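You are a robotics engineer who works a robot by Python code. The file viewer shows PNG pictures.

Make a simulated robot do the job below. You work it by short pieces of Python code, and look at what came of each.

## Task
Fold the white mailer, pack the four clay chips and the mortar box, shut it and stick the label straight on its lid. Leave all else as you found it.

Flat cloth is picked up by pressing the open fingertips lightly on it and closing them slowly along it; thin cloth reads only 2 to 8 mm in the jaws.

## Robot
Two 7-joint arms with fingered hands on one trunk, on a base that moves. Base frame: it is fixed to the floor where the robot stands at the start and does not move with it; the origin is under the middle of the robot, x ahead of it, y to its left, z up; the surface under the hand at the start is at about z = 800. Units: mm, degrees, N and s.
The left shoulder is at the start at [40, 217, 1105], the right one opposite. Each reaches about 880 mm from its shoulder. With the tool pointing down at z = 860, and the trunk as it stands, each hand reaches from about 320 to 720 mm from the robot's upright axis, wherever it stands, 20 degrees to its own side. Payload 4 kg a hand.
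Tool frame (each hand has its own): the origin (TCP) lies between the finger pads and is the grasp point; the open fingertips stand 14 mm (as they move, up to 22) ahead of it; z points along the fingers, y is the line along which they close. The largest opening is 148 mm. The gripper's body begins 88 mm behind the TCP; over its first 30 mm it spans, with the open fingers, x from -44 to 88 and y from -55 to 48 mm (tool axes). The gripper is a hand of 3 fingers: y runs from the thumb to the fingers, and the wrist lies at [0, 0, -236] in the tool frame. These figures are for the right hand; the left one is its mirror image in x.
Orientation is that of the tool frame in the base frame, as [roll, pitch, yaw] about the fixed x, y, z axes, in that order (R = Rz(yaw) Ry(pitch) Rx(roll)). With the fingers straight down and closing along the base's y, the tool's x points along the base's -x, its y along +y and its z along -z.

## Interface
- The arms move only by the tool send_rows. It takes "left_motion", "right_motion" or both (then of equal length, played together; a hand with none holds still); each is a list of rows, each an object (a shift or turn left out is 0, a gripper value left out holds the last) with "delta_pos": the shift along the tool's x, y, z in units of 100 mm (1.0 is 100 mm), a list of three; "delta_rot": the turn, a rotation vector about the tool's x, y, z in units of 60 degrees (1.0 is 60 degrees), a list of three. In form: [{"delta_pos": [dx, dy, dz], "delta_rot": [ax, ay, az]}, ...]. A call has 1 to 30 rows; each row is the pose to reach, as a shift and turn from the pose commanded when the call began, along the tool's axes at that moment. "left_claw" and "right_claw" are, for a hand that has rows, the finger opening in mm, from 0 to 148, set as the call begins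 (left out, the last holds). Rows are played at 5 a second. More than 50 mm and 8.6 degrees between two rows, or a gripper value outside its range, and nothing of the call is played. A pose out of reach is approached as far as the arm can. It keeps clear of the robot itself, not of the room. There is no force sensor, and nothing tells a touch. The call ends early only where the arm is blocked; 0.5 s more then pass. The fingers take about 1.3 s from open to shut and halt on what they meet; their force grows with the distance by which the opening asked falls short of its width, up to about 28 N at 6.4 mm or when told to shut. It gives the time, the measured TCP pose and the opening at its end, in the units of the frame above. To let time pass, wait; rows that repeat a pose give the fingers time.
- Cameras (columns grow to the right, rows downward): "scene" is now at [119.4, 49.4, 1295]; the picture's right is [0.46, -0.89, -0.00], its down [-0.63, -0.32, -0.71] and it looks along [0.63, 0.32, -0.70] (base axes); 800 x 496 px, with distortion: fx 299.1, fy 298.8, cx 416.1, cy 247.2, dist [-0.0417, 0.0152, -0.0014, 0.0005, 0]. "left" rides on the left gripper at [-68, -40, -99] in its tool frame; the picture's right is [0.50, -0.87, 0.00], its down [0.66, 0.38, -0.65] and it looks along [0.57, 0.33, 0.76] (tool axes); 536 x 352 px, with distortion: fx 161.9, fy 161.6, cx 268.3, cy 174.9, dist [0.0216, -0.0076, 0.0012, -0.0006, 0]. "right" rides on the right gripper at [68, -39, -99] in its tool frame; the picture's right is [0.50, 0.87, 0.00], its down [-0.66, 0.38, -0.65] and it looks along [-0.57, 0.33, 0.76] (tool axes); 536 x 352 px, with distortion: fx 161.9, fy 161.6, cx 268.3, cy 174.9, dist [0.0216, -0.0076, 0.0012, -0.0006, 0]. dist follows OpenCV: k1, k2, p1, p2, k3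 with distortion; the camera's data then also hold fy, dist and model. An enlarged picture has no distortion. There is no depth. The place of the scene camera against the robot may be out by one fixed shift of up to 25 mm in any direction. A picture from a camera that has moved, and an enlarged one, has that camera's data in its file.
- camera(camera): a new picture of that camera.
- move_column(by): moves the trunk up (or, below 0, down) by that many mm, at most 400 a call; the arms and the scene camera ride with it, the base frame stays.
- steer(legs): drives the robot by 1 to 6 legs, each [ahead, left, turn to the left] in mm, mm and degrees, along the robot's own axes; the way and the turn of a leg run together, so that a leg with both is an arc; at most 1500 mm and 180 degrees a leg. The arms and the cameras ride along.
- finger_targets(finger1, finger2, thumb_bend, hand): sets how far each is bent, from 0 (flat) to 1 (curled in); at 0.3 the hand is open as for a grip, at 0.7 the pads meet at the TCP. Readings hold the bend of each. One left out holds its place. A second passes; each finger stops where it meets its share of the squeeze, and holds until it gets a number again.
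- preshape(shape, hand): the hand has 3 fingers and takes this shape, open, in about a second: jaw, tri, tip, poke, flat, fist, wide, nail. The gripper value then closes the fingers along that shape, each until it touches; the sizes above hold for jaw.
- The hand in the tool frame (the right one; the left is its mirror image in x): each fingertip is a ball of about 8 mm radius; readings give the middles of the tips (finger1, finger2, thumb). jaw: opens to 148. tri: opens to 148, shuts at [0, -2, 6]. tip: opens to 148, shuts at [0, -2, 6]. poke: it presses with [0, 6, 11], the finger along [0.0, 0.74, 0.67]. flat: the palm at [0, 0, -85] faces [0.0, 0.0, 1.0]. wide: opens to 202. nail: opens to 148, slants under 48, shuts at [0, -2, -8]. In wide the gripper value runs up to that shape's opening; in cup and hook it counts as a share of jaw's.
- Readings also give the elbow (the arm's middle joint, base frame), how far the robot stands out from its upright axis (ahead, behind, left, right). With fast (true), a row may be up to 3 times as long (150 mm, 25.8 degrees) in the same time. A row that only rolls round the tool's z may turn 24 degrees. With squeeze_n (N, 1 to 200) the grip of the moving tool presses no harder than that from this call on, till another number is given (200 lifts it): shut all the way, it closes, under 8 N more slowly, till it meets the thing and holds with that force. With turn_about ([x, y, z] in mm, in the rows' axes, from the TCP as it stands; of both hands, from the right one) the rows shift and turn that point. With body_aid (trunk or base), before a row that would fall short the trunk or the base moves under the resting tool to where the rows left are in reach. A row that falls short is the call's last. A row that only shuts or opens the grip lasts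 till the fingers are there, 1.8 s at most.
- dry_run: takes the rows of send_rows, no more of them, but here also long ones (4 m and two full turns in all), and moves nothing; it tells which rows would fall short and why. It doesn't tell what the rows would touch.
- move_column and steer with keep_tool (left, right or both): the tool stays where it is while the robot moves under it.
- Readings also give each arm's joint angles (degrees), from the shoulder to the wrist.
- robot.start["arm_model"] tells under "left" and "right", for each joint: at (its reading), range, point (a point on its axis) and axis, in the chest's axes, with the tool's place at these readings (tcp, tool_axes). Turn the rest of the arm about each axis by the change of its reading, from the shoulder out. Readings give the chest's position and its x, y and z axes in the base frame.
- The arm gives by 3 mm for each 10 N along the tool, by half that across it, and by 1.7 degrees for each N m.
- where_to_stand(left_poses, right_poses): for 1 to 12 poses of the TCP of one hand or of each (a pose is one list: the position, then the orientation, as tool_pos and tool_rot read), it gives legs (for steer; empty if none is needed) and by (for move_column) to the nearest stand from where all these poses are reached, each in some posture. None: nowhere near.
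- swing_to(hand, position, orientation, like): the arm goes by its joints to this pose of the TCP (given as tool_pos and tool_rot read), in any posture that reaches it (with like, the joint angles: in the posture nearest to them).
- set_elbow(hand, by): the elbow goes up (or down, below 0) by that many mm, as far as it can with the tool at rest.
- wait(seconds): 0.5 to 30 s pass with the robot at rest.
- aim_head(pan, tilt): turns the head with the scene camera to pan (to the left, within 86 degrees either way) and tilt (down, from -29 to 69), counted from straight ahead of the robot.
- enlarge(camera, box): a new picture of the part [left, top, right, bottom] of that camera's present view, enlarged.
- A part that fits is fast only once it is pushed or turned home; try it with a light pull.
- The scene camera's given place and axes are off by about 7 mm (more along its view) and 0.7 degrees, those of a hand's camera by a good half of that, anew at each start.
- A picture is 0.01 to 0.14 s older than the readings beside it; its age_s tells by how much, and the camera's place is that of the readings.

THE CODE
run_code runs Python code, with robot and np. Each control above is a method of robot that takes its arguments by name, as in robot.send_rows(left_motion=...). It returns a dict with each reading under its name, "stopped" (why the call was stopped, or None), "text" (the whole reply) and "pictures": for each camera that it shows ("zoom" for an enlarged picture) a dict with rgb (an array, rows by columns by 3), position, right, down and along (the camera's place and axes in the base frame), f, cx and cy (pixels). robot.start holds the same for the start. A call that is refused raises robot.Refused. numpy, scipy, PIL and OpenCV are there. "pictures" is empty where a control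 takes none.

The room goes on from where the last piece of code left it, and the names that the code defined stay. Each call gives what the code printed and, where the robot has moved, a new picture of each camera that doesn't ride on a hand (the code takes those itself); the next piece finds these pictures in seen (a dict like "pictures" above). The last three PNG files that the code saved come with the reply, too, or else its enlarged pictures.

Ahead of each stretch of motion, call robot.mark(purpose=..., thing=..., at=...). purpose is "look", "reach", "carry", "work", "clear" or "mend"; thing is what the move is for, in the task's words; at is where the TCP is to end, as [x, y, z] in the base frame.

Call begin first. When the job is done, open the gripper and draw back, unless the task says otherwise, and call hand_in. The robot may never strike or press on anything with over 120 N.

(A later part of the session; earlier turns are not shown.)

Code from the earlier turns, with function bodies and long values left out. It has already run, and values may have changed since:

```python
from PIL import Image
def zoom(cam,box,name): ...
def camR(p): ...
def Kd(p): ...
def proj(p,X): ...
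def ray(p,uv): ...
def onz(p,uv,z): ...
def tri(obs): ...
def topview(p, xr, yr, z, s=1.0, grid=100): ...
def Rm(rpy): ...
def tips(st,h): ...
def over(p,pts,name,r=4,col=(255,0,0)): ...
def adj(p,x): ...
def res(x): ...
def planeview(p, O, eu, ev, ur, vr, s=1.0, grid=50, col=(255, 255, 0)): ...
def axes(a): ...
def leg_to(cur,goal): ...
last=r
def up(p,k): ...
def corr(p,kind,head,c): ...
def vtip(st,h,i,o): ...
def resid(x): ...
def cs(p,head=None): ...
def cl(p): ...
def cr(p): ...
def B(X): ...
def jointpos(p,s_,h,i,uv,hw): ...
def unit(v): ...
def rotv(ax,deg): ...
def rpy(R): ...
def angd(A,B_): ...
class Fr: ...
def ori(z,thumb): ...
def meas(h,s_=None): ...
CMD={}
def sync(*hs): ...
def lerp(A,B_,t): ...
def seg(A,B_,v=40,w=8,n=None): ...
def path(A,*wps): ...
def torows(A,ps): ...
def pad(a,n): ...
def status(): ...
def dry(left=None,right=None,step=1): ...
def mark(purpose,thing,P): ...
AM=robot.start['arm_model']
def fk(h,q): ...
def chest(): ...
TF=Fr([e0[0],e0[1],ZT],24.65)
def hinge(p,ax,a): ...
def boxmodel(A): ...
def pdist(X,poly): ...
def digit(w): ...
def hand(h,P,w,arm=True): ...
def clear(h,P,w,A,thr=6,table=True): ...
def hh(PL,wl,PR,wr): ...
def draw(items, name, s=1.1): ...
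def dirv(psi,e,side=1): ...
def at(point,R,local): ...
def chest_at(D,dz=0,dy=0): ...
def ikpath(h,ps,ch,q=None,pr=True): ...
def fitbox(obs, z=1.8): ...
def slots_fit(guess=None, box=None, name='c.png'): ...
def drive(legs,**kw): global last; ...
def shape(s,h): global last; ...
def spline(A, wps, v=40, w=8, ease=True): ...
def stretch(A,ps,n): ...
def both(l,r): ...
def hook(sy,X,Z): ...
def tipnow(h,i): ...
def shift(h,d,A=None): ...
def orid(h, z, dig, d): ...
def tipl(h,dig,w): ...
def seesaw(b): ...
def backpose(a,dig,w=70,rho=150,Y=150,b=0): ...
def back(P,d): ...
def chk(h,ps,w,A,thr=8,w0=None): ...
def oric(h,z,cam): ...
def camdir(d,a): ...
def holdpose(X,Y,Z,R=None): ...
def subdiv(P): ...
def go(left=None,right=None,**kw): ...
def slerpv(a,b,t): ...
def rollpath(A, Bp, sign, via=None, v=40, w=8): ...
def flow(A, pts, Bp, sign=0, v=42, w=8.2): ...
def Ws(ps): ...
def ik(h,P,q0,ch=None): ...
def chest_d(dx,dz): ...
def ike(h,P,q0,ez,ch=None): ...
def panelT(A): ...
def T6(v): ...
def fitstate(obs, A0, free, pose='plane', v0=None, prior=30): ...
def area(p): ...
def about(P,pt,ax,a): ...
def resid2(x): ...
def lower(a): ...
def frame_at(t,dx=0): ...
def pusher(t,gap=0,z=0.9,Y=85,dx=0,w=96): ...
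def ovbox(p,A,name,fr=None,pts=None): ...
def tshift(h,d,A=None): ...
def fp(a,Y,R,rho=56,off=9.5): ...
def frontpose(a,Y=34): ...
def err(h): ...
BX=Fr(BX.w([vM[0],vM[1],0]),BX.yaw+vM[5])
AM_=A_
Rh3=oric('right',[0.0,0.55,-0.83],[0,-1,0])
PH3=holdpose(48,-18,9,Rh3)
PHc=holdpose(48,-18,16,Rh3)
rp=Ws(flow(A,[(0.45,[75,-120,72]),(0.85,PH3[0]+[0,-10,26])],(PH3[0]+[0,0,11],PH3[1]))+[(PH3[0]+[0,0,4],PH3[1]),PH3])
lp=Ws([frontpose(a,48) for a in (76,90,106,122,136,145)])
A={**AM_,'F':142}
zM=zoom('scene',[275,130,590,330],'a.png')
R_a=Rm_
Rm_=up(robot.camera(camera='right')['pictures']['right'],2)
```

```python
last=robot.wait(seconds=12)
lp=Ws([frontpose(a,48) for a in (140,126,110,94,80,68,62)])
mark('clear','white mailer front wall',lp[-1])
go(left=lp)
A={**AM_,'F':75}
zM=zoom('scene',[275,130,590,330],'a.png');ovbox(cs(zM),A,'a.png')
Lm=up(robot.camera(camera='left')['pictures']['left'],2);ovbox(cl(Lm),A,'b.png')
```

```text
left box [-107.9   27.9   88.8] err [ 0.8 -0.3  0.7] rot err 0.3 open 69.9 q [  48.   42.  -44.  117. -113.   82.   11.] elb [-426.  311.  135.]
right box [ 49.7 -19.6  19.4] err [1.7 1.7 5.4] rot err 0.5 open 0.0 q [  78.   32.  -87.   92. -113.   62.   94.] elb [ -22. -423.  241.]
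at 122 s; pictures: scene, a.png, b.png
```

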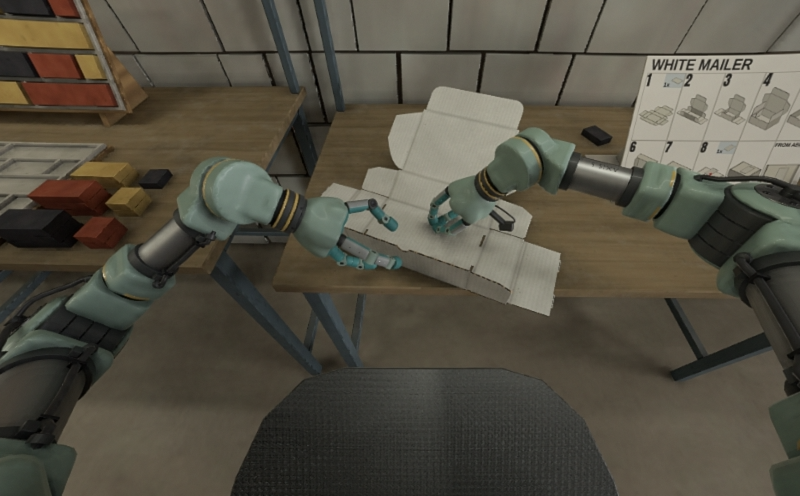

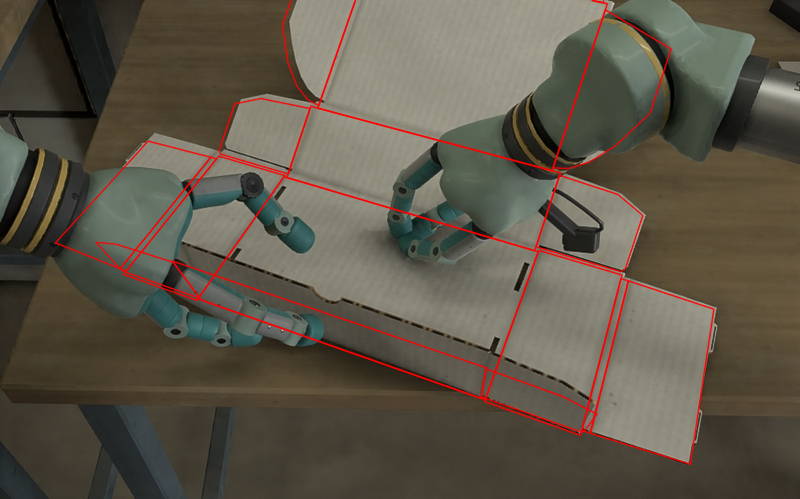

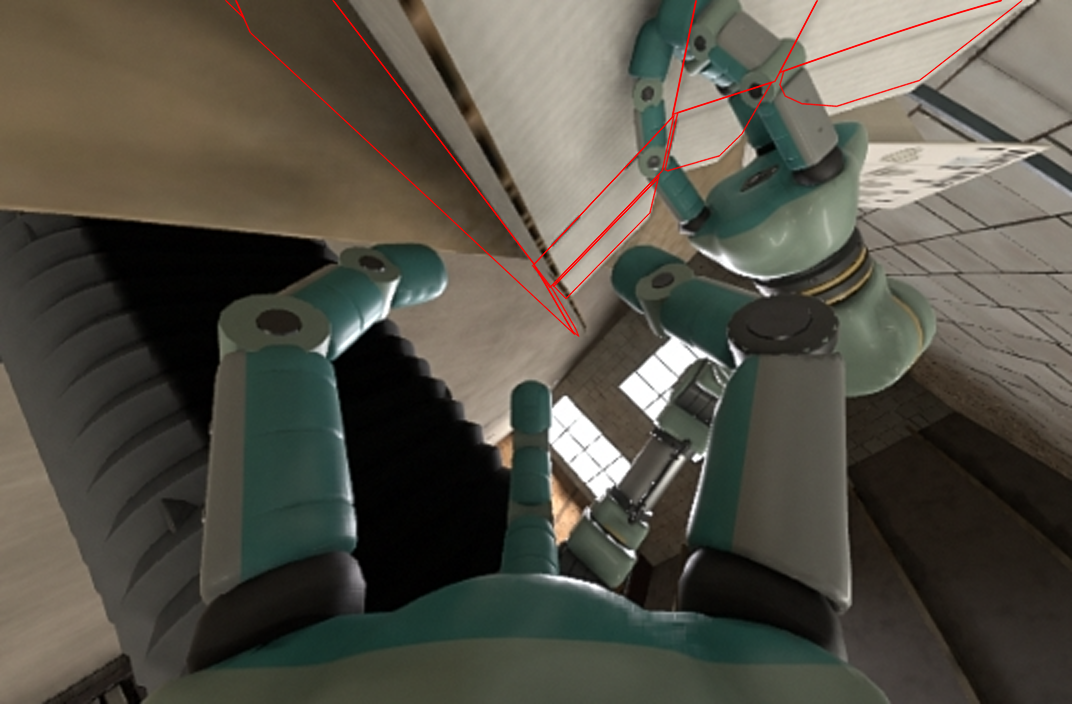

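```python
print(AM_)
status()
```

```text
{'B': np.float64(35.25052829650117), 'lid': -2, 'F': 74}
left box [-107.9   27.9   88.8] err [ 0.8 -0.3  0.7] rot err 0.3 open 69.9 q [  48.   42.  -44.  117. -113.   82.   11.] elb [-426.  311.  135.]
right box [ 49.7 -19.6  19.4] err [1.7 1.7 5.4] rot err 0.5 open 0.0 q [  78.   32.  -87.   92. -113.   62.   94.] elb [ -22. -423.  241.]
at 122 s; pictures: none, as the robot has not moved
```

```python
S=cs(robot.camera(camera='scene')['pictures']['scene'])
Image.fromarray(up(S,1.5)['rgb']).save('a.png')
zM=cs(zoom('scene',[275,130,590,330],'b.png'))
ovbox(zM,dict(AM_,F=93),'c.png')
```

```text
at 122 s; pictures: a.png, b.png, c.png
```

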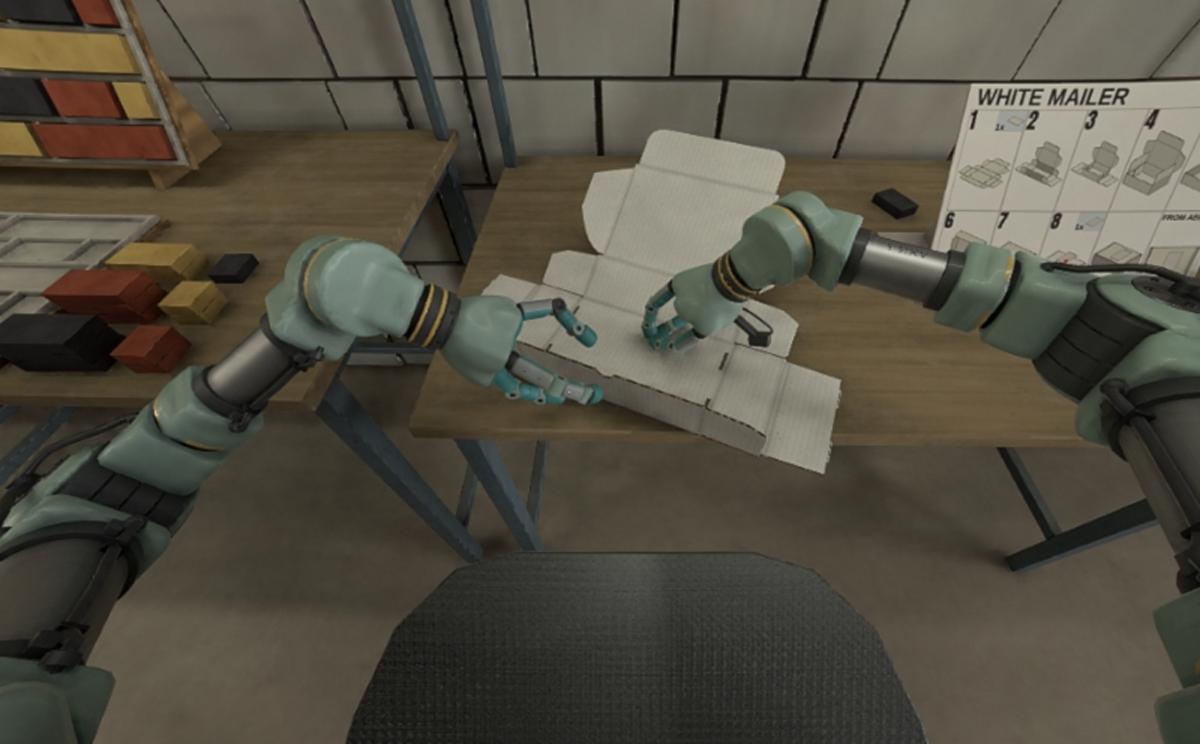

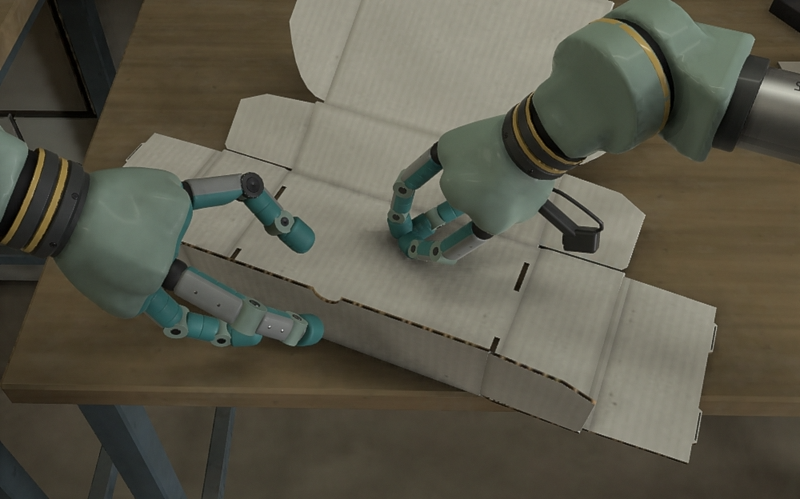

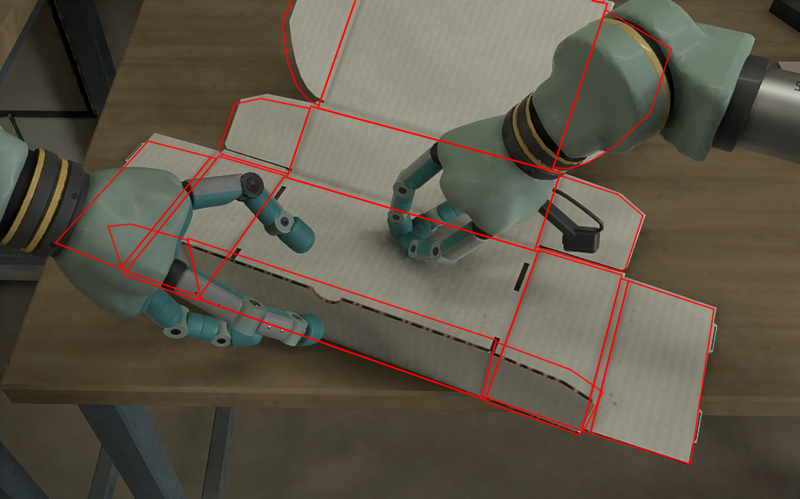

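```python
obs=[(zM,(689,462),'iR',(-75.3,-276.3)),(zM,(716,308),'iR',(75.3,-276.3)),(zM,(153,133),'iL',(75.3,276.3)),(zM,(522,277),'base',(43.3,-119.6)),
(zM,(493,352),'F',(-154.3,-122.5,0.9)),(zM,(326,293),'F',(-154.3,0,0.9)),(zM,(594,402),'FR',(-137,-200,.9)),(zM,(581,431),'FR',(-88,-200,.9)),(zM,(325,103),'B',(154.3,115)),(zM,(646,215),'BR',(137,-200)),(zM,(241,98),'BL',(137,200))]
A,v=fitstate(obs,dict(AM_,F=90),['F','B','FR'])
ovbox(zM,A,'c.png')
```

```text
res mm [0.6 0.4 2.3 0.3 2.9 0.3 2.  0.7 1.5 0.6 0.4]
pose [ 5.8 -0.1  0.   0.   0.  -1.1] {'F': 82.5, 'B': 34.6, 'FR': -1.8}
at 122 s; pictures: c.png
```

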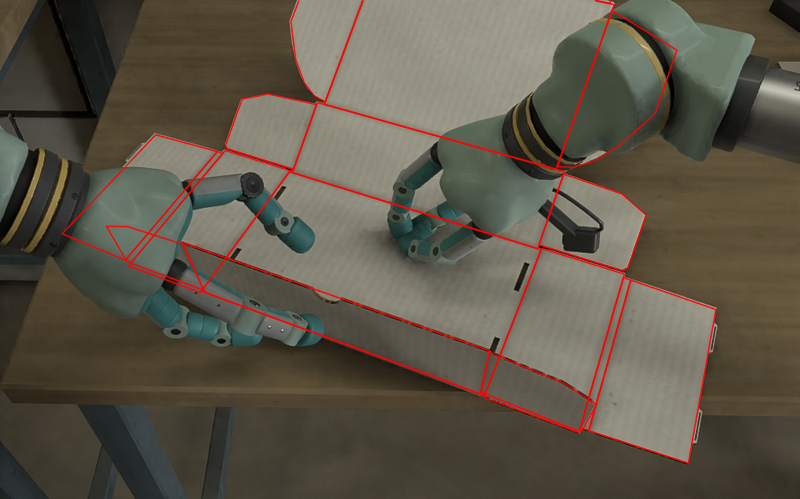

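```python
BX=Fr(BX.w([v[0],v[1],0]),BX.yaw+v[5]);AM_.update(F=82.5,B=34.6)
print(TF.l(BX.w([0,0,0])),BX.yaw-TF.yaw)
for h in AM: print(h,np.round(AM[h]['range']).tolist())
for w in (0,40,70,100,148): print(w,digit(w).round().tolist())
for h in ('left','right'):
    P=BX.L(CMD[h]);print(h,P[0].round(1),'z',P[1][:,2].round(2),'thumb',(-P[1][:,1]).round(2))
print(last['text'])
```

```text
[124.28   1.78   0.  ] -22.738789060976007
left [[-66.0, 170.0], [-23.0, 147.0], [-147.0, 147.0], [2.0, 144.0], [-164.0, 164.0], [-164.0, 164.0], [-172.0, 172.0]]
right [[-66.0, 170.0], [-23.0, 147.0], [-147.0, 147.0], [2.0, 144.0], [-164.0, 164.0], [-164.0, 164.0], [-172.0, 172.0]]
0 [[36.0, -91.0], [39.0, -38.0], [20.0, -10.0], [7.0, 6.0]]
40 [[36.0, -91.0], [55.0, -41.0], [40.0, -11.0], [28.0, 6.0]]
70 [[36.0, -91.0], [63.0, -44.0], [53.0, -12.0], [43.0, 6.0]]
100 [[36.0, -91.0], [67.0, -46.0], [64.0, -13.0], [58.0, 6.0]]
148 [[36.0, -92.0], [66.0, -48.0], [78.0, -16.0], [82.0, 6.0]]
left [-115.1   26.    88.1] z [ 0.38 -0.68 -0.63] thumb [0.91 0.15 0.39]
right [ 42.6 -20.3  14. ] z [-0.01  0.55 -0.83] thumb [ 0.87 -0.4  -0.28]
t: 122.3
left_tool_pos: [92.2, 567.7, 887.1]
left_tool_rot: [-148.4, -42.1, -101.1]
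left_opening: 69.9
left_shape: jaw
left_bend: [0.51, 0.51, 0.51]
left_fingertips: [[-37.4, 21.8, 6.0], [36.9, 22.1, 5.7], [-0.3, -43.0, 5.9]]
left_joint angles: [48.4, 42.3, -44.2, 117.0, -113.4, 81.5, 10.6]
left_elbow: [-240.3, 833.5, 933.2]
right_tool_pos: [252.1, 528.7, 817.7]
right_tool_rot: [162.0, 29.0, -121.5]
right_opening: 0.0
right_shape: wide
right_bend: [0.71, 0.7, 0.7]
right_fingertips: [[5.2, 4.4, 5.9], [-4.9, 4.6, 5.8], [0.4, -3.1, 4.9]]
right_joint angles: [78.0, 32.3, -87.1, 92.4, -112.7, 62.4, 94.1]
right_elbow: [202.0, 122.3, 1039.2]
left joints allow a turn about the tool's z of: [180.0, -200.0]
trunk travel left (down, up): [-273.0, 233.0]
robot x, y, heading: [-285.3, 313.9, 25.4]
stands out: [609.0, 276.0, 525.0, 454.0]
chest position: [-282.6, 316.6, 1103.1]
chest axes: [[0.9017, 0.4324, -0.0034], [-0.4324, 0.9017, 0.0], [0.0031, 0.0014, 1.0]]
head pan, tilt: [0.0, 52.0]
at 122 s; pictures: none, as the robot has not moved
```

```python
def hold2(h,C,psi,e,top,w,Z=9.8):
    side=1 if h=='left' else -1
    R=orid(h,dirv(psi,e,side),top,[0,0,1]);ds=[d for d in ('f1','f2','th') if d!=top]
    return at([C[0],C[1],Z],R,(tipl(h,ds[0],w)+tipl(h,ds[1],w))/2)
ch=chest()
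for top in ('th','f2'):
  for psi,e in ((60,55),(70,55),(55,48)):
    P=hold2('left',(0,232),psi,e,top,115)
    ps=flow(CMD['left'],[(0.5,BX.w([-70,150,130]))],BX.W(P))
    q=np.array(last['left_joint angles']);em=0
    for p in ps:q,er=ik('left',p,q,ch);em=max(em,er)
    print(top,psi,e,q.round(),round(em,1),[clear('left',P,115,dict(AM_,B=b),15,False) for b in (90,140)],len(ps))
def backR(a,dig,w=90,rho=170,Y=140,psi=85,e=20,k=0.6):
    Ra=rotv([0,-1,0],a);Rr=rotv([0,-1,0],85+(a-85)*k)
    R=orid('right',dirv(psi,e,-1),dig,Rr@[0,0,-1])
    return at(np.array([81.3,-Y,0.9])+Ra@[rho,0,-9.5],R,tipl('right',dig,w))
for dig in ('f1','f2','th'):
  for psi in (75,90):
    ps=[backR(a,dig,psi=psi) for a in np.linspace(30,138,15)]
    pre=flow(CMD['right'],[(0.4,BX.w([90,-200,140]))],BX.W(ps[0]))
    q=np.array(last['right_joint angles']);em=0;Q=[]
    for p in pre+Ws(ps):q,er=ik('right',p,q,ch);em=max(em,er);Q.append(q)
    print(dig,psi,Q[len(pre)].round(),Q[-1].round(),round(em,1),len(pre),[clear('right',backR(a,dig,psi=psi),90,dict(AM_,B=a),4) for a in (35,85,135)])
```

```text
th 60 55 [  72.   31.  -64.   54. -109.   95.  -95.] 0.0 [{'oL': ('f2T', 1.1), 'sL': ('f2T', -0.0), 'iL': ('f1T', -0.0)}, {'oL': ('f2T', 1.1), 'sL': ('f2T', -0.0), 'iL': ('f1T', -0.0)}] 8
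th 70 55 [  75.   27.  -68.   44. -107.  102. -113.] 0.0 [{'oL': ('f2T', 7.3), 'sL': ('f2T', 2.6), 'iL': ('f1T', -0.0)}, {'BL': ('thT', 12.2), 'dL': ('thT', 11.3), 'oL': ('f2T', 7.3), 'sL': ('f2T', 2.6), 'iL': ('f1T', -0.0)}] 9
th 55 48 [  67.   34.  -57.   58. -105.   90.  -91.] 0.0 [{'oL': ('f2T', -0.0), 'sL': ('f2T', -0.0), 'iL': ('f1T', -0.0)}, {'oL': ('f2T', -0.0), 'sL': ('f2T', -0.0), 'iL': ('f1T', -0.0)}] 8
f2 60 55 [  69.   30.  -55.   54. -117.  100.   23.] 0.0 [{'oL': ('f1T', 1.1), 'sL': ('f1T', -0.0), 'iL': ('thT', -0.0)}, {'oL': ('f1T', 1.1), 'sL': ('f1T', -0.0), 'iL': ('thT', -0.0)}] 8
f2 70 55 [  73.   26.  -61.   44. -115.  106.    6.] 0.0 [{'oL': ('f1T', 7.3), 'sL': ('f1T', 2.6), 'iL': ('thT', -0.0)}, {'BL': ('f2T', 12.2), 'dL': ('f2T', 11.3), 'oL': ('f1T', 7.3), 'sL': ('f1T', 2.6), 'iL': ('thT', -0.0)}] 8
f2 55 48 [  64.   32.  -49.   58. -114.   95.   27.] 0.0 [{'oL': ('f1T', -0.0), 'sL': ('f1T', -0.0), 'iL': ('thT', -0.0)}, {'oL': ('f1T', -0.0), 'sL': ('f1T', -0.0), 'iL': ('thT', -0.0)}] 9
f1 75 [ 60.  49. -61.  82. -75.  37. -54.] [  33.   62.  -55.  144. -164.   40.  -33.] 0.4 15 [{'dR': ('f1m', -10.8)}, {'dR': ('f1m', -5.5)}, {'FR': ('f2d', -9.5), 'dR': ('f1T', -2.7)}]
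f1 90 [ 63.  43. -58.  63. -67.  65. -84.] [  43.   68.  -62.  134. -107.   23.  -73.] 0.0 16 [{'dR': ('f1m', -6.1)}, {'dR': ('f1T', -2.7)}, {'FR': ('f2m', -9.5), 'dR': ('f1T', -2.7)}]
f2 75 [ 74.  51. -86.  82. -45.  26. 172.] [ 105.   53. -147.  144.  -27.  -48.  129.] 0.4 18 [{'dR': ('f2m', -10.8)}, {'dR': ('f2m', -5.5)}, {'FR': ('thd', -9.5), 'dR': ('f2T', -2.7)}]
f2 90 [ 66.  44. -65.  63. -60.  63. 154.] [  51.   69.  -72.  134. -108.   19.  170.] 0.0 17 [{'dR': ('f2m', -6.1)}, {'dR': ('f2T', -2.7)}, {'FR': ('thm', -9.5), 'dR': ('f2T', -2.7)}]
th 75 [ 60.  49. -62.  82. -74.  37.  66.] [  33.   62.  -55.  144. -164.   40.   87.] 0.4 10 [{'dR': ('thm', -10.8)}, {'dR': ('thm', -5.5)}, {'FR': ('f1d', -9.5), 'dR': ('thT', -2.7)}]
th 90 [ 64.  44. -61.  63. -64.  64.  35.] [  46.   68.  -66.  134. -107.   21.   48.] 0.0 9 [{'dR': ('thm', -6.1)}, {'dR': ('thT', -2.7)}, {'FR': ('f1m', -9.5), 'dR': ('thT', -2.7)}]
at 122 s; pictures: none, as the robot has not moved
```

```python
AM_['lid']=0
def clear2(h,P,w,A,skip=()):
    S,N=hand(h,P,w);out={}
    for n,poly in boxmodel(A).items():
        d=pdist(S[:,:3],poly)-S[:,3]
        for sk_n,sk_d in skip:
            if n==sk_n: d=np.where([x[:len(sk_d)]==sk_d for x in N],99,d)
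        i=d.argmin();out[n]=(round(float(d[i]),1),str(N[i]))
    k=min(out,key=lambda k:out[k][0]);return (*out[k],k)
def backR(a,w=60,rho=150,Y=140,psi=92,e=22,k=0.8,dig='th'):
    Ra=rotv([0,-1,0],a);Rr=rotv([0,-1,0],90+(a-90)*k)
    ee=np.interp(a,[35,100],[e-8,e])
    R=orid('right',dirv(psi,ee,-1),dig,Rr@[0,0,-1])
    return at(np.array([81.3,-Y,0.9])+Ra@[rho,0,-9.5],R,tipl('right',dig,w))
for w in (50,70):
  for rho in (145,165):
    for e in (20,30):
      for psi in (90,100):
        kw=dict(w=w,rho=rho,e=e,psi=psi)
        print(kw,[clear2('right',backR(a,**kw),w,dict(AM_,B=a),[('dR','th')]) for a in (35,85,138)],[clear('right',backR(a,**kw),w,dict(AM_,B=a),4).get('dR') for a in (35,85,138)])
```

```text
{'w': 50, 'rho': 145, 'e': 20, 'psi': 90} [(17.7, 'thT', 'lid'), (17.8, 'thT', 'lid'), (17.8, 'thT', 'lid')] [('thT', 0.4), ('thT', 0.4), ('thT', 0.4)]
{'w': 50, 'rho': 145, 'e': 20, 'psi': 100} [(17.8, 'thT', 'lid'), (17.8, 'thT', 'lid'), (14.2, 'f2m', 'dR')] [('thT', 0.4), ('thT', 0.4), ('thT', 0.4)]
{'w': 50, 'rho': 145, 'e': 30, 'psi': 90} [(17.7, 'thT', 'lid'), (17.8, 'thT', 'lid'), (14.3, 'f2m', 'dR')] [('thT', 0.4), ('thT', 0.4), ('thT', 0.4)]
{'w': 50, 'rho': 145, 'e': 30, 'psi': 100} [(17.7, 'thT', 'lid'), (17.8, 'thT', 'lid'), (8.4, 'f2m', 'dR')] [('thT', 0.4), ('thT', 0.4), ('thT', 0.4)]
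{'w': 50, 'rho': 165, 'e': 20, 'psi': 90} [(17.7, 'thT', 'lid'), (17.8, 'thT', 'lid'), (17.8, 'thT', 'lid')] [('thT', 0.4), ('thT', 0.4), ('thT', 0.4)]
{'w': 50, 'rho': 165, 'e': 20, 'psi': 100} [(17.8, 'thT', 'lid'), (17.8, 'thT', 'lid'), (17.8, 'thT', 'lid')] [('thT', 0.4), ('thT', 0.4), ('thT', 0.4)]
{'w': 50, 'rho': 165, 'e': 30, 'psi': 90} [(17.7, 'thT', 'lid'), (17.8, 'thT', 'lid'), (17.8, 'thT', 'lid')] [('thT', 0.4), ('thT', 0.4), ('thT', 0.4)]
{'w': 50, 'rho': 165, 'e': 30, 'psi': 100} [(17.7, 'thT', 'lid'), (17.8, 'thT', 'lid'), (16.0, 'f2m', 'dR')] [('thT', 0.4), ('thT', 0.4), ('thT', 0.4)]
{'w': 70, 'rho': 145, 'e': 20, 'psi': 90} [(17.8, 'thT', 'lid'), (17.8, 'thT', 'lid'), (17.8, 'thT', 'lid')] [('thT', 0.6), ('thT', 0.6), ('thT', 0.6)]
{'w': 70, 'rho': 145, 'e': 20, 'psi': 100} [(17.8, 'thT', 'lid'), (17.8, 'thT', 'lid'), (17.8, 'thT', 'lid')] [('thT', 0.6), ('thT', 0.6), ('thT', 0.6)]
{'w': 70, 'rho': 145, 'e': 30, 'psi': 90} [(17.8, 'thT', 'lid'), (17.8, 'thT', 'lid'), (17.8, 'thT', 'lid')] [('thT', 0.6), ('thT', 0.6), ('thT', 0.6)]
{'w': 70, 'rho': 145, 'e': 30, 'psi': 100} [(17.8, 'thT', 'lid'), (17.8, 'thT', 'lid'), (17.8, 'thT', 'lid')] [('thT', 0.6), ('thT', 0.6), ('thT', 0.6)]
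{'w': 70, 'rho': 165, 'e': 20, 'psi': 90} [(17.8, 'thT', 'lid'), (17.8, 'thT', 'lid'), (13.9, 'f1m', 'FR')] [('thT', 0.6), ('thT', 0.6), ('thT', 0.6)]
{'w': 70, 'rho': 165, 'e': 20, 'psi': 100} [(17.8, 'thT', 'lid'), (17.8, 'thT', 'lid'), (17.2, 'f1T', 'FR')] [('thT', 0.6), ('thT', 0.6), ('thT', 0.6)]
{'w': 70, 'rho': 165, 'e': 30, 'psi': 90} [(17.8, 'thT', 'lid'), (17.8, 'thT', 'lid'), (12.2, 'f1m', 'FR')] [('thT', 0.6), ('thT', 0.6), ('thT', 0.6)]
{'w': 70, 'rho': 165, 'e': 30, 'psi': 100} [(17.8, 'thT', 'lid'), (17.8, 'thT', 'lid'), (15.7, 'f1T', 'FR')] [('thT', 0.6), ('thT', 0.6), ('thT', 0.6)]
at 122 s; pictures: none, as the robot has not moved
```

```python
def backR(a,w=70,rho=150,Y=140,psi=92,e=22,k=0.8,dig='th'):
    Ra=rotv([0,-1,0],a);Rr=rotv([0,-1,0],90+(a-90)*k)
    ee=np.interp(a,[35,100],[e-8,e])
    R=orid('right',dirv(psi,ee,-1),dig,Rr@[0,0,-1])
    return at(np.array([81.3,-Y,0.9])+Ra@[rho,0,-9.5],R,tipl('right',dig,w))
HL=lambda Z:hold2('left',(0,232),58,52,'f2',115,Z)
lp=spline(CMD['left'],Ws([(np.array([-115,60,135]),lerp(BX.L(CMD['left']),HL(0),0.25)[1]),(np.array([-55,170,135]),lerp(BX.L(CMD['left']),HL(0),0.8)[1]),HL(45)]))+seg(BX.W(HL(45)),BX.W(HL(16)),v=20)
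P1=backR(31,Y=205);R0=BX.L(CMD['right'])
rp=flow(CMD['right'],[(0.15,BX.w([45,-45,70])),(0.5,BX.w([85,-170,125])),(0.85,BX.w([165,-228,118]))],BX.W(P1))+seg(BX.W(P1),BX.W(backR(31)),v=25)
chk('left',lp,115,AM_,w0=70);chk('right',rp,70,AM_,w0=0)
print(min(hh(a,115,b,70)[2] for a,b in zip(pad(lp,len(rp)),rp)))
dry(lp,rp);
print(np.round([BX.l(p[0]) for p in rp]))
```

```text
left 11 rows {'oL': ('f1T', 6.4, 10), 'sL': ('f1T', 6.2, 10), 'iL': ('thT', 6.2, 10), 'table': ('thT', 8.0, 10)}
right 12 rows {}
97.2
every row is in reach
left fingertips at the last pose, as now bent (base frame): [[173.0, 749.0, 822.0], [233.0, 727.0, 862.0], [236.0, 790.0, 822.0]]
right fingertips at the last pose, as now bent (base frame): [[388.0, 419.0, 899.0], [395.0, 421.0, 905.0], [397.0, 418.0, 897.0]]
[[  43.  -33.   51.]
 [  47.  -57.   80.]
 [  54.  -89.  100.]
 [  65. -124.  114.]
 [  78. -159.  124.]
 [ 102. -189.  125.]
 [ 132. -214.  123.]
 [ 165. -228.  118.]
 [ 185. -204.  102.]
 [ 185. -183.  102.]
 [ 185. -161.  102.]
 [ 185. -139.  102.]]
at 122 s; pictures: scene
```

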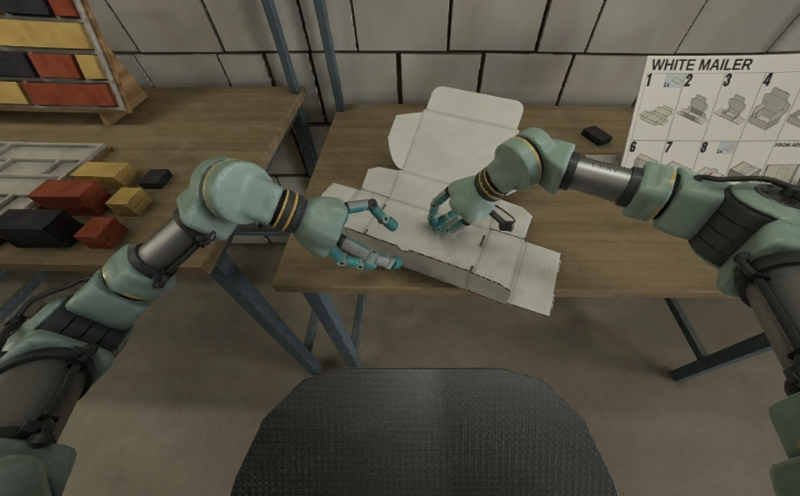

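```python
lp2=lp+seg(lp[-1],BX.W(HL(3)),v=7)
mark('reach','white mailer: hold its left flap down',lp2[-1])
go(left=lp2,lc=115)
print(BX.l(tips(last,'left')).round(1))
mark('reach','white mailer: back wall, by its right dust flap',rp[-1])
go(right=rp,rc=70)
print(BX.l(tips(last,'right')).round(1))
z=cs(zoom('scene',[275,70,620,330],'b.png'));ovbox(z,AM_,'c.png')
```

```text
left box [ 13.  213.9  37.3] err [1.2 0.6 9.4] rot err 1.0 open 113.1 q [  68.   31.  -53.   58. -116.   98.   25.] elb [-336.  279.  196.]
right box [ 44.1 -18.5  19.4] err [1.5 1.8 5.4] rot err 0.7 open 0.0 q [  78.   32.  -87.   92. -113.   62.   94.] elb [ -18. -425.  242.]
[[-47.3 201.   15.1]
 [ 42.6 166.7  72.6]
 [ 49.7 262.6  14.8]]
left box [ 12.2 214.1  39.4] err [ 0.4  0.8 11.5] rot err 0.3 open 114.4 q [  68.   31.  -53.   57. -116.   99.   26.] elb [-336.  279.  197.]
right box [ 184.4 -139.7  101.4] err [-0.8 -0.4 -0.4] rot err 0.2 open 68.9 q [ 60.  44. -58.  62. -58.  67.  36.] elb [ -50. -508.  181.]
[[ 143.6 -138.    90.2]
 [ 195.5 -123.1  140.1]
 [ 213.7 -139.8   69.4]]
at 129 s; pictures: scene, b.png, c.png
```

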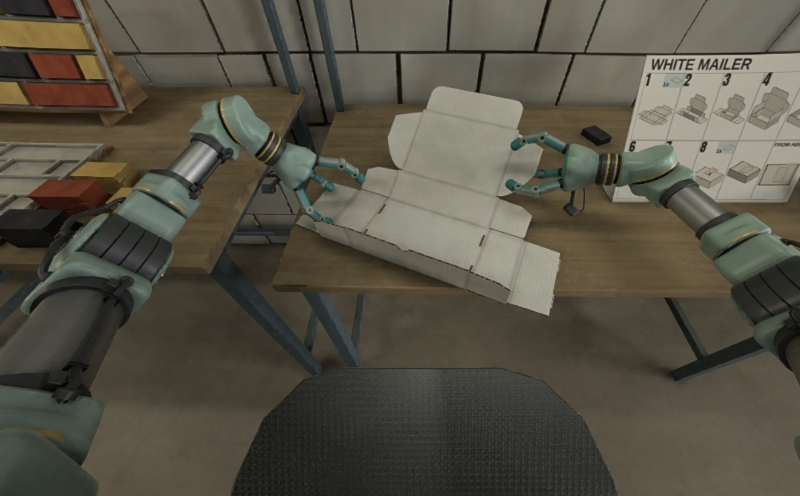

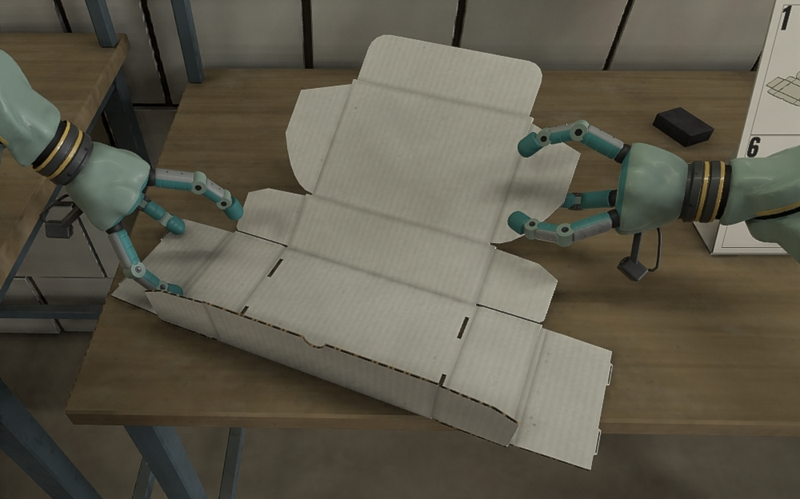

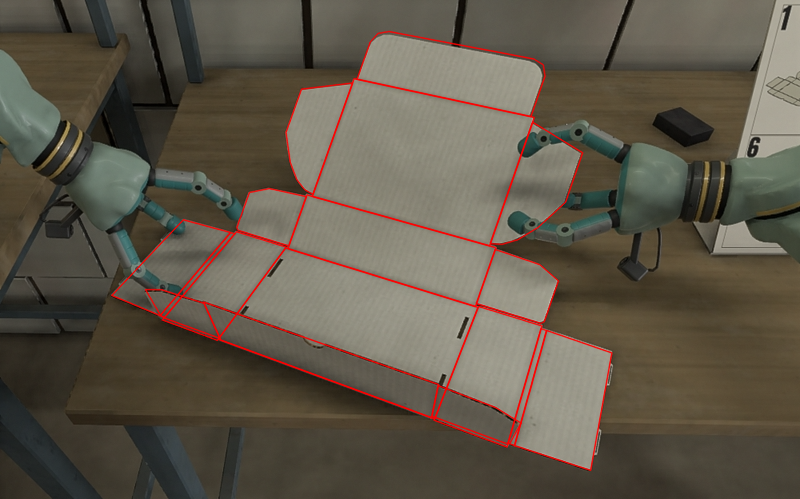

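```python
PLm=BX.L(meas('left'))
for b in range(90,145,5): print(b,clear('left',PLm,114.4,dict(AM_,B=b),25,False))
print(last['left_bend'])
S_,N_=hand('left',PLm,114.4);print(S_[[n[:2]=='f2' for n in N_]].round())
```

```text
90 {'FL': ('f1m', 20.0), 'oL': ('f1T', 5.5), 'sL': ('f1T', 5.0), 'iL': ('thT', 4.8)}
95 {'FL': ('f1m', 20.0), 'oL': ('f1T', 5.5), 'sL': ('f1T', 5.0), 'iL': ('thT', 4.8)}
100 {'FL': ('f1m', 20.0), 'BL': ('f2T', 19.8), 'dL': ('f2d', 23.3), 'oL': ('f1T', 5.5), 'sL': ('f1T', 5.0), 'iL': ('thT', 4.8)}
105 {'FL': ('f1m', 20.0), 'BL': ('f2T', 14.6), 'dL': ('f2d', 15.8), 'oL': ('f1T', 5.5), 'sL': ('f1T', 5.0), 'iL': ('thT', 4.8)}
110 {'FL': ('f1m', 20.0), 'BL': ('f2T', 10.2), 'dL': ('f2d', 9.5), 'oL': ('f1T', 5.5), 'sL': ('f1T', 5.0), 'iL': ('thT', 4.8)}
115 {'FL': ('f1m', 20.0), 'BL': ('f2T', 7.3), 'dL': ('f2d', 6.2), 'oL': ('f1T', 5.5), 'sL': ('f1T', 5.0), 'iL': ('thT', 4.8)}
120 {'FL': ('f1m', 20.0), 'BL': ('f2T', 6.8), 'dL': ('f2d', 7.7), 'oL': ('f1T', 5.5), 'sL': ('f1T', 5.0), 'iL': ('thT', 4.8)}
125 {'FL': ('f1m', 20.0), 'BL': ('f2T', 8.9), 'dL': ('f2d', 13.0), 'oL': ('f1T', 5.5), 'sL': ('f1T', 5.0), 'iL': ('thT', 4.8)}
130 {'FL': ('f1m', 20.0), 'BL': ('f2T', 12.9), 'dL': ('f2d', 19.3), 'oL': ('f1T', 5.5), 'sL': ('f1T', 5.0), 'iL': ('thT', 4.8)}
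135 {'FL': ('f1m', 20.0), 'BL': ('f2T', 17.9), 'dL': ('f2T', 24.9), 'oL': ('f1T', 5.5), 'sL': ('f1T', 5.0), 'iL': ('thT', 4.8)}
140 {'FL': ('f1m', 20.0), 'BL': ('f2T', 23.4), 'oL': ('f1T', 5.5), 'sL': ('f1T', 5.0), 'iL': ('thT', 4.8)}
[0.39, 0.39, 0.39]
[[ -2. 237. 134.  12.]
 [  2. 230. 131.  11.]
 [  7. 222. 128.  11.]
 [ 12. 215. 126.  11.]
 [ 16. 208. 123.  11.]
 [ 21. 200. 120.  11.]
 [ 26. 193. 118.  11.]
 [ 26. 193. 118.  11.]
 [ 28. 188. 111.  11.]
 [ 31. 184. 105.  10.]
 [ 34. 180.  99.  10.]
 [ 36. 175.  93.  10.]
 [ 36. 175.  93.  10.]
 [ 38. 173.  88.   9.]
 [ 39. 171.  84.   9.]
 [ 40. 169.  79.   8.]
 [ 41. 167.  75.   8.]]
at 129 s; pictures: none, as the robot has not moved
```

```python
ps=Ws([backR(a) for a in np.linspace(31,131,14)[1:]])
r=dry(right=ps)
if 'every row' in r['text']:
    mark('work','white mailer: fold the back wall over',ps[-1])
    last=robot.finger_targets(finger2=0.7,hand='left');print(last['left_bend'],BX.l(tips(last,'left')).round(1))
    go(right=ps)
    print(BX.l(tips(last,'right')).round(1))
    z=cs(zoom('scene',[275,130,590,330],'b.png'));ovbox(z,dict(AM_,B=131),'c.png')
    L=up(cl(robot.camera(camera='left')['pictures']['left']),2);ovbox(L,dict(AM_,B=131),'a.png')
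```

```text
every row is in reach
right fingertips at the last pose, as now bent (base frame): [[166.0, 380.0, 858.0], [127.0, 402.0, 918.0], [201.0, 407.0, 918.0]]
[0.39, 0.6, 0.42] [[-47.9 202.   14.4]
 [ 24.6 192.8  46.6]
 [ 47.4 263.1  15.4]]
left box [ 11.8 213.6  39.2] err [ 0.1  0.3 11.3] rot err 0.5 open 98.5 q [  68.   31.  -54.   56. -116.   99.   25.] elb [-335.  277.  201.]
right box [ -47.3 -155.3  100.5] err [-0.7 -0.4 -2. ] rot err 0.2 open 68.9 q [ 50.  67. -64. 126. -88.  28.  21.] elb [-122. -642.  206.]
[[ -46.4 -165.8   59.6]
 [ -85.4 -142.9  117.5]
 [ -10.5 -140.   117.8]]
at 134 s; pictures: scene, b.png, c.png, a.png
```

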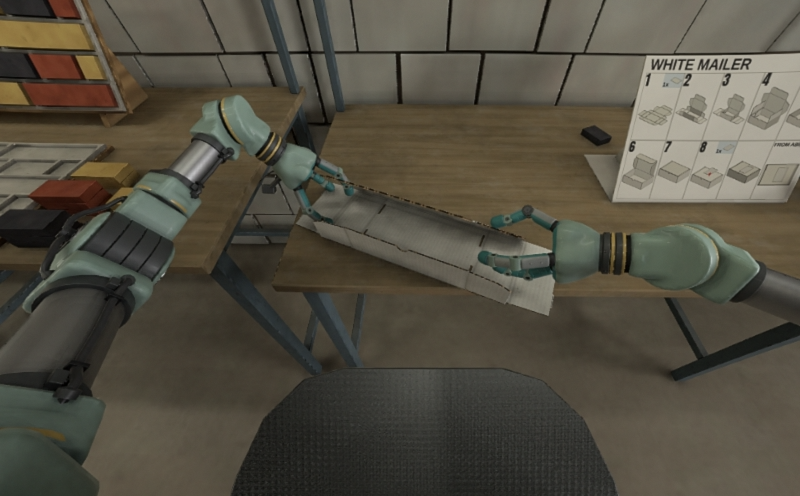

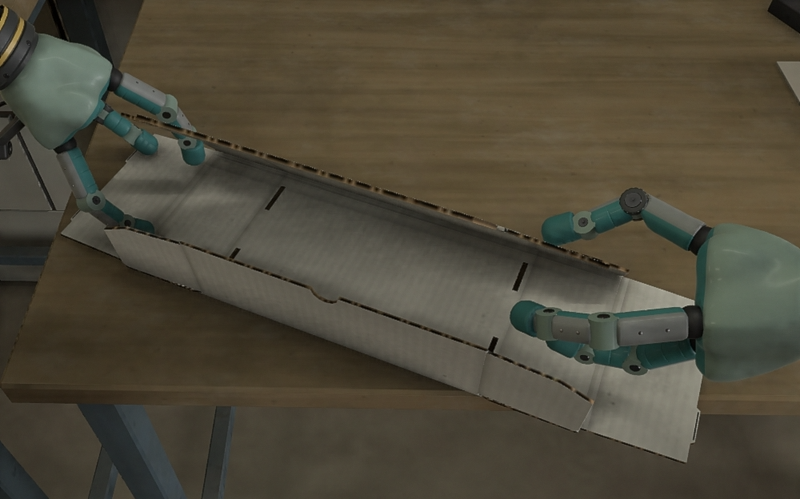

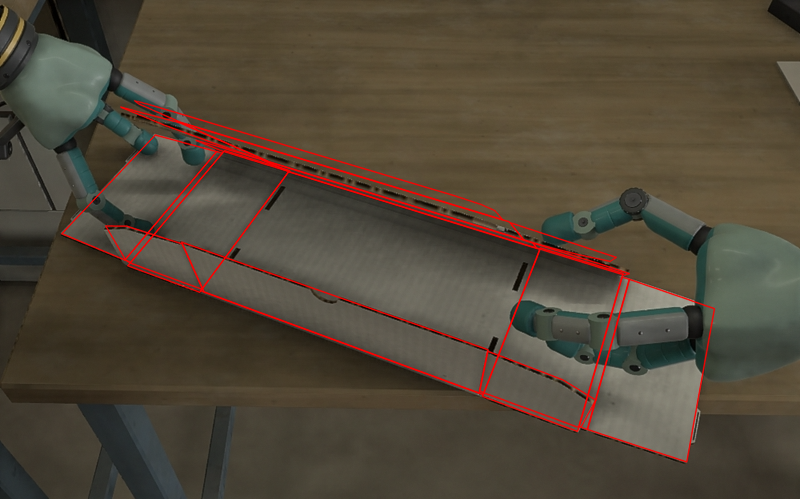

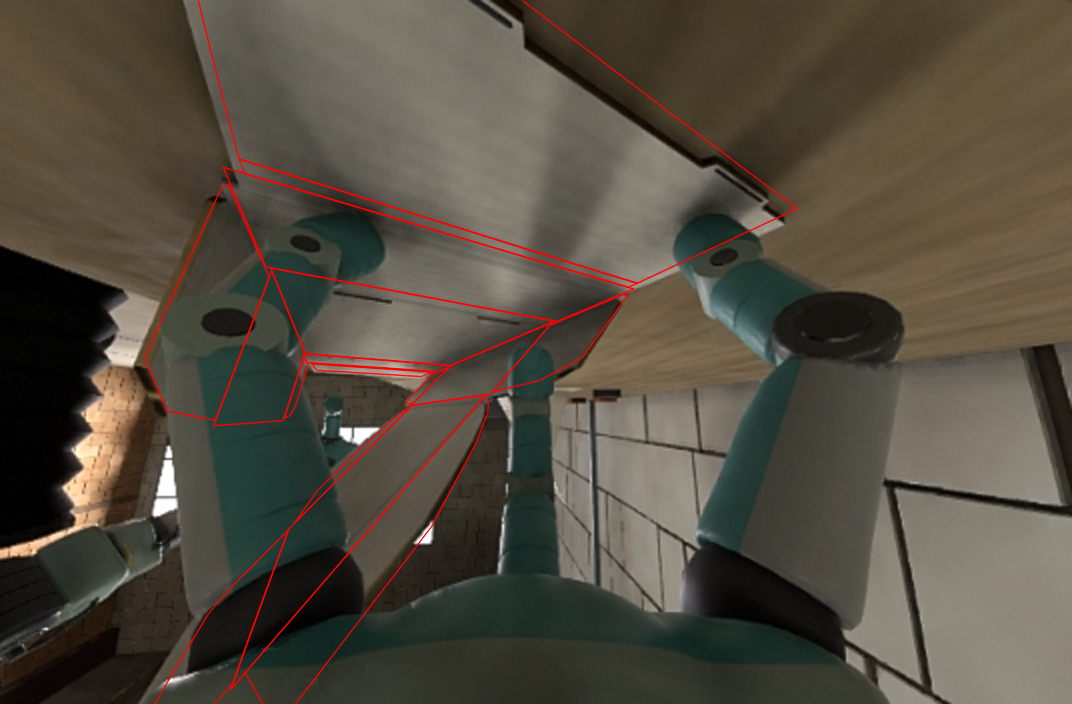

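```python
go(right=Ws([backR(135),backR(139)]))
z=cs(zoom('scene',[275,130,590,330],'b.png'));ovbox(z,dict(AM_,B=139),'c.png')
Rr=up(cr(robot.camera(camera='right')['pictures']['right']),2);ovbox(Rr,dict(AM_,B=139),'a.png')
```

```text
left box [ 11.8 213.6  39.2] err [ 0.1  0.3 11.3] rot err 0.5 open 98.5 q [  68.   31.  -54.   56. -116.   99.   25.] elb [-335.  277.  201.]
right box [ -61.3 -155.8   84.9] err [-1.7  0.6 -0. ] rot err 0.3 open 70.0 q [ 47.  67. -65. 127. -89.  25.  15.] elb [-129. -644.  199.]
at 135 s; pictures: scene, b.png, c.png, a.png
```

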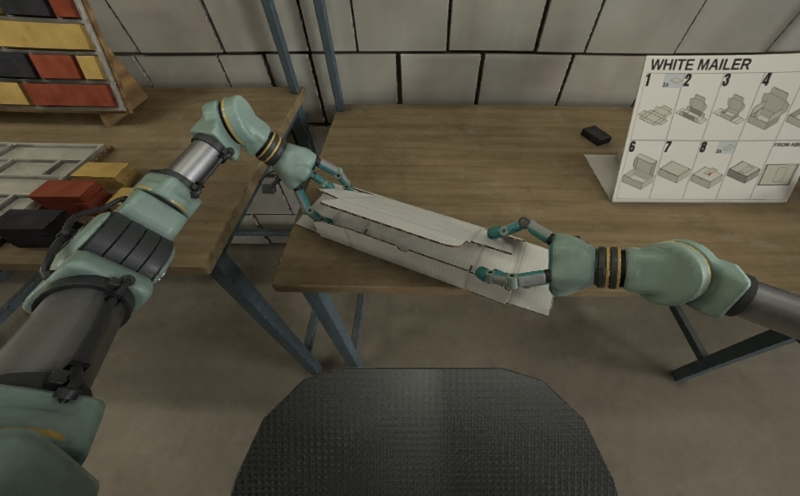

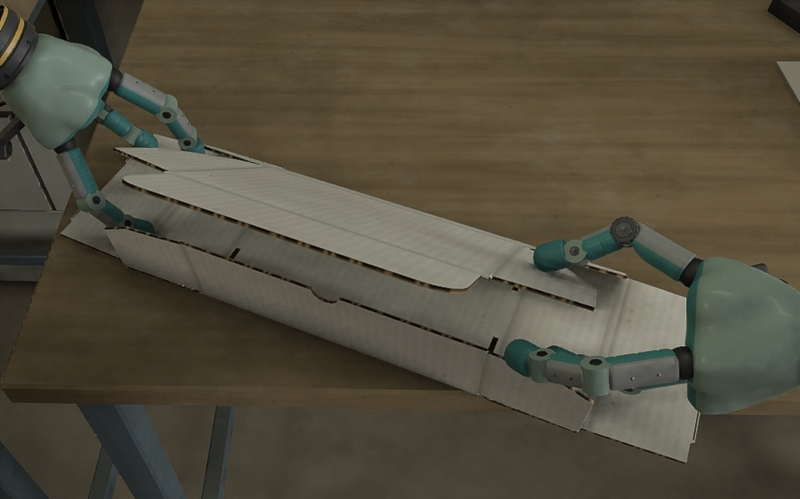

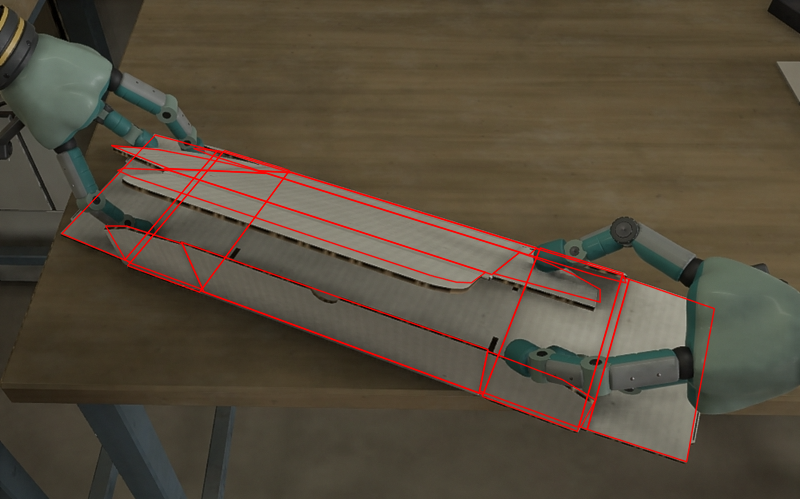

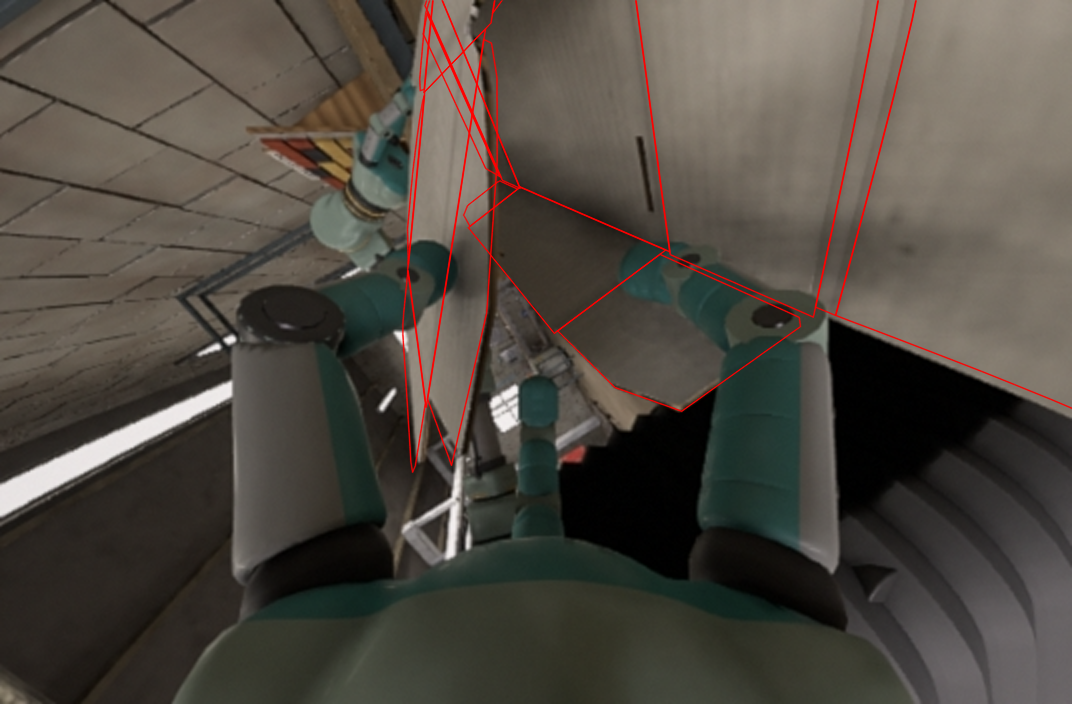

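```python
z2=cs(zoom('scene',[300,170,420,245],'a.png'));ovbox(z2,dict(AM_,B=140),'b.png')
z3=cs(zoom('scene',[440,205,560,280],'c.png'))
```

```text
at 135 s; pictures: a.png, b.png, c.png
```

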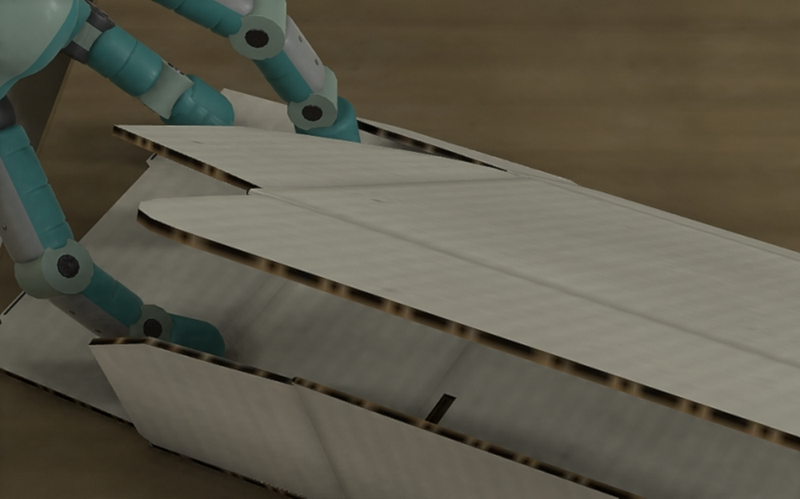

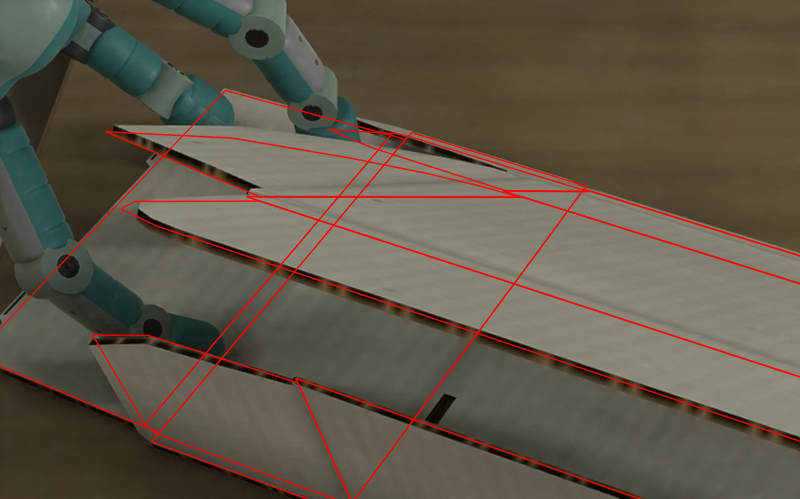

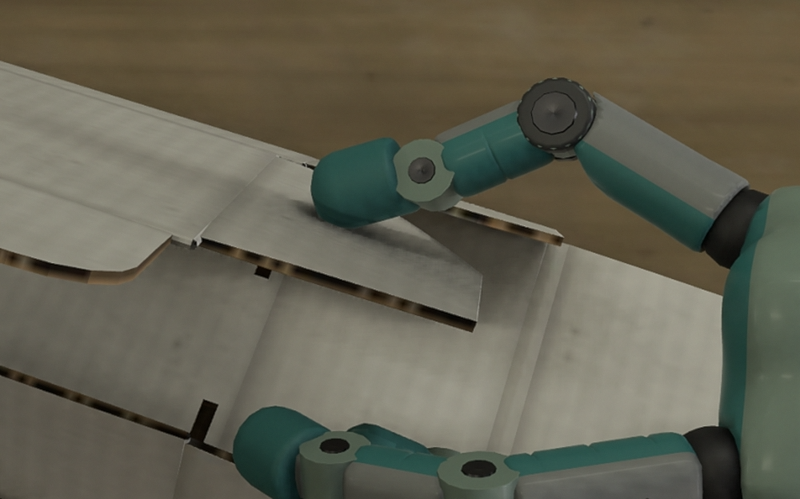

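```python
last=robot.wait(seconds=20)
ps=Ws([backR(a) for a in np.linspace(139,70,10)[1:]])
mark('clear','white mailer: let the back wall come back upright',ps[-1])
go(right=ps)
z=cs(zoom('scene',[275,40,590,330],'b.png'));ovbox(z,dict(AM_,B=80),'c.png')
```

```text
left box [ 11.8 213.7  39.2] err [ 0.1  0.4 11.3] rot err 0.5 open 98.4 q [  68.   31.  -53.   57. -116.   99.   25.] elb [-336.  279.  197.]
right box [  99.7 -144.   150. ] err [-0.6 -0.6 -1.6] rot err 0.2 open 69.6 q [ 59.  56. -58.  94. -65.  51.  34.] elb [ -78. -579.  205.]
at 158 s; pictures: scene, b.png, c.png
```

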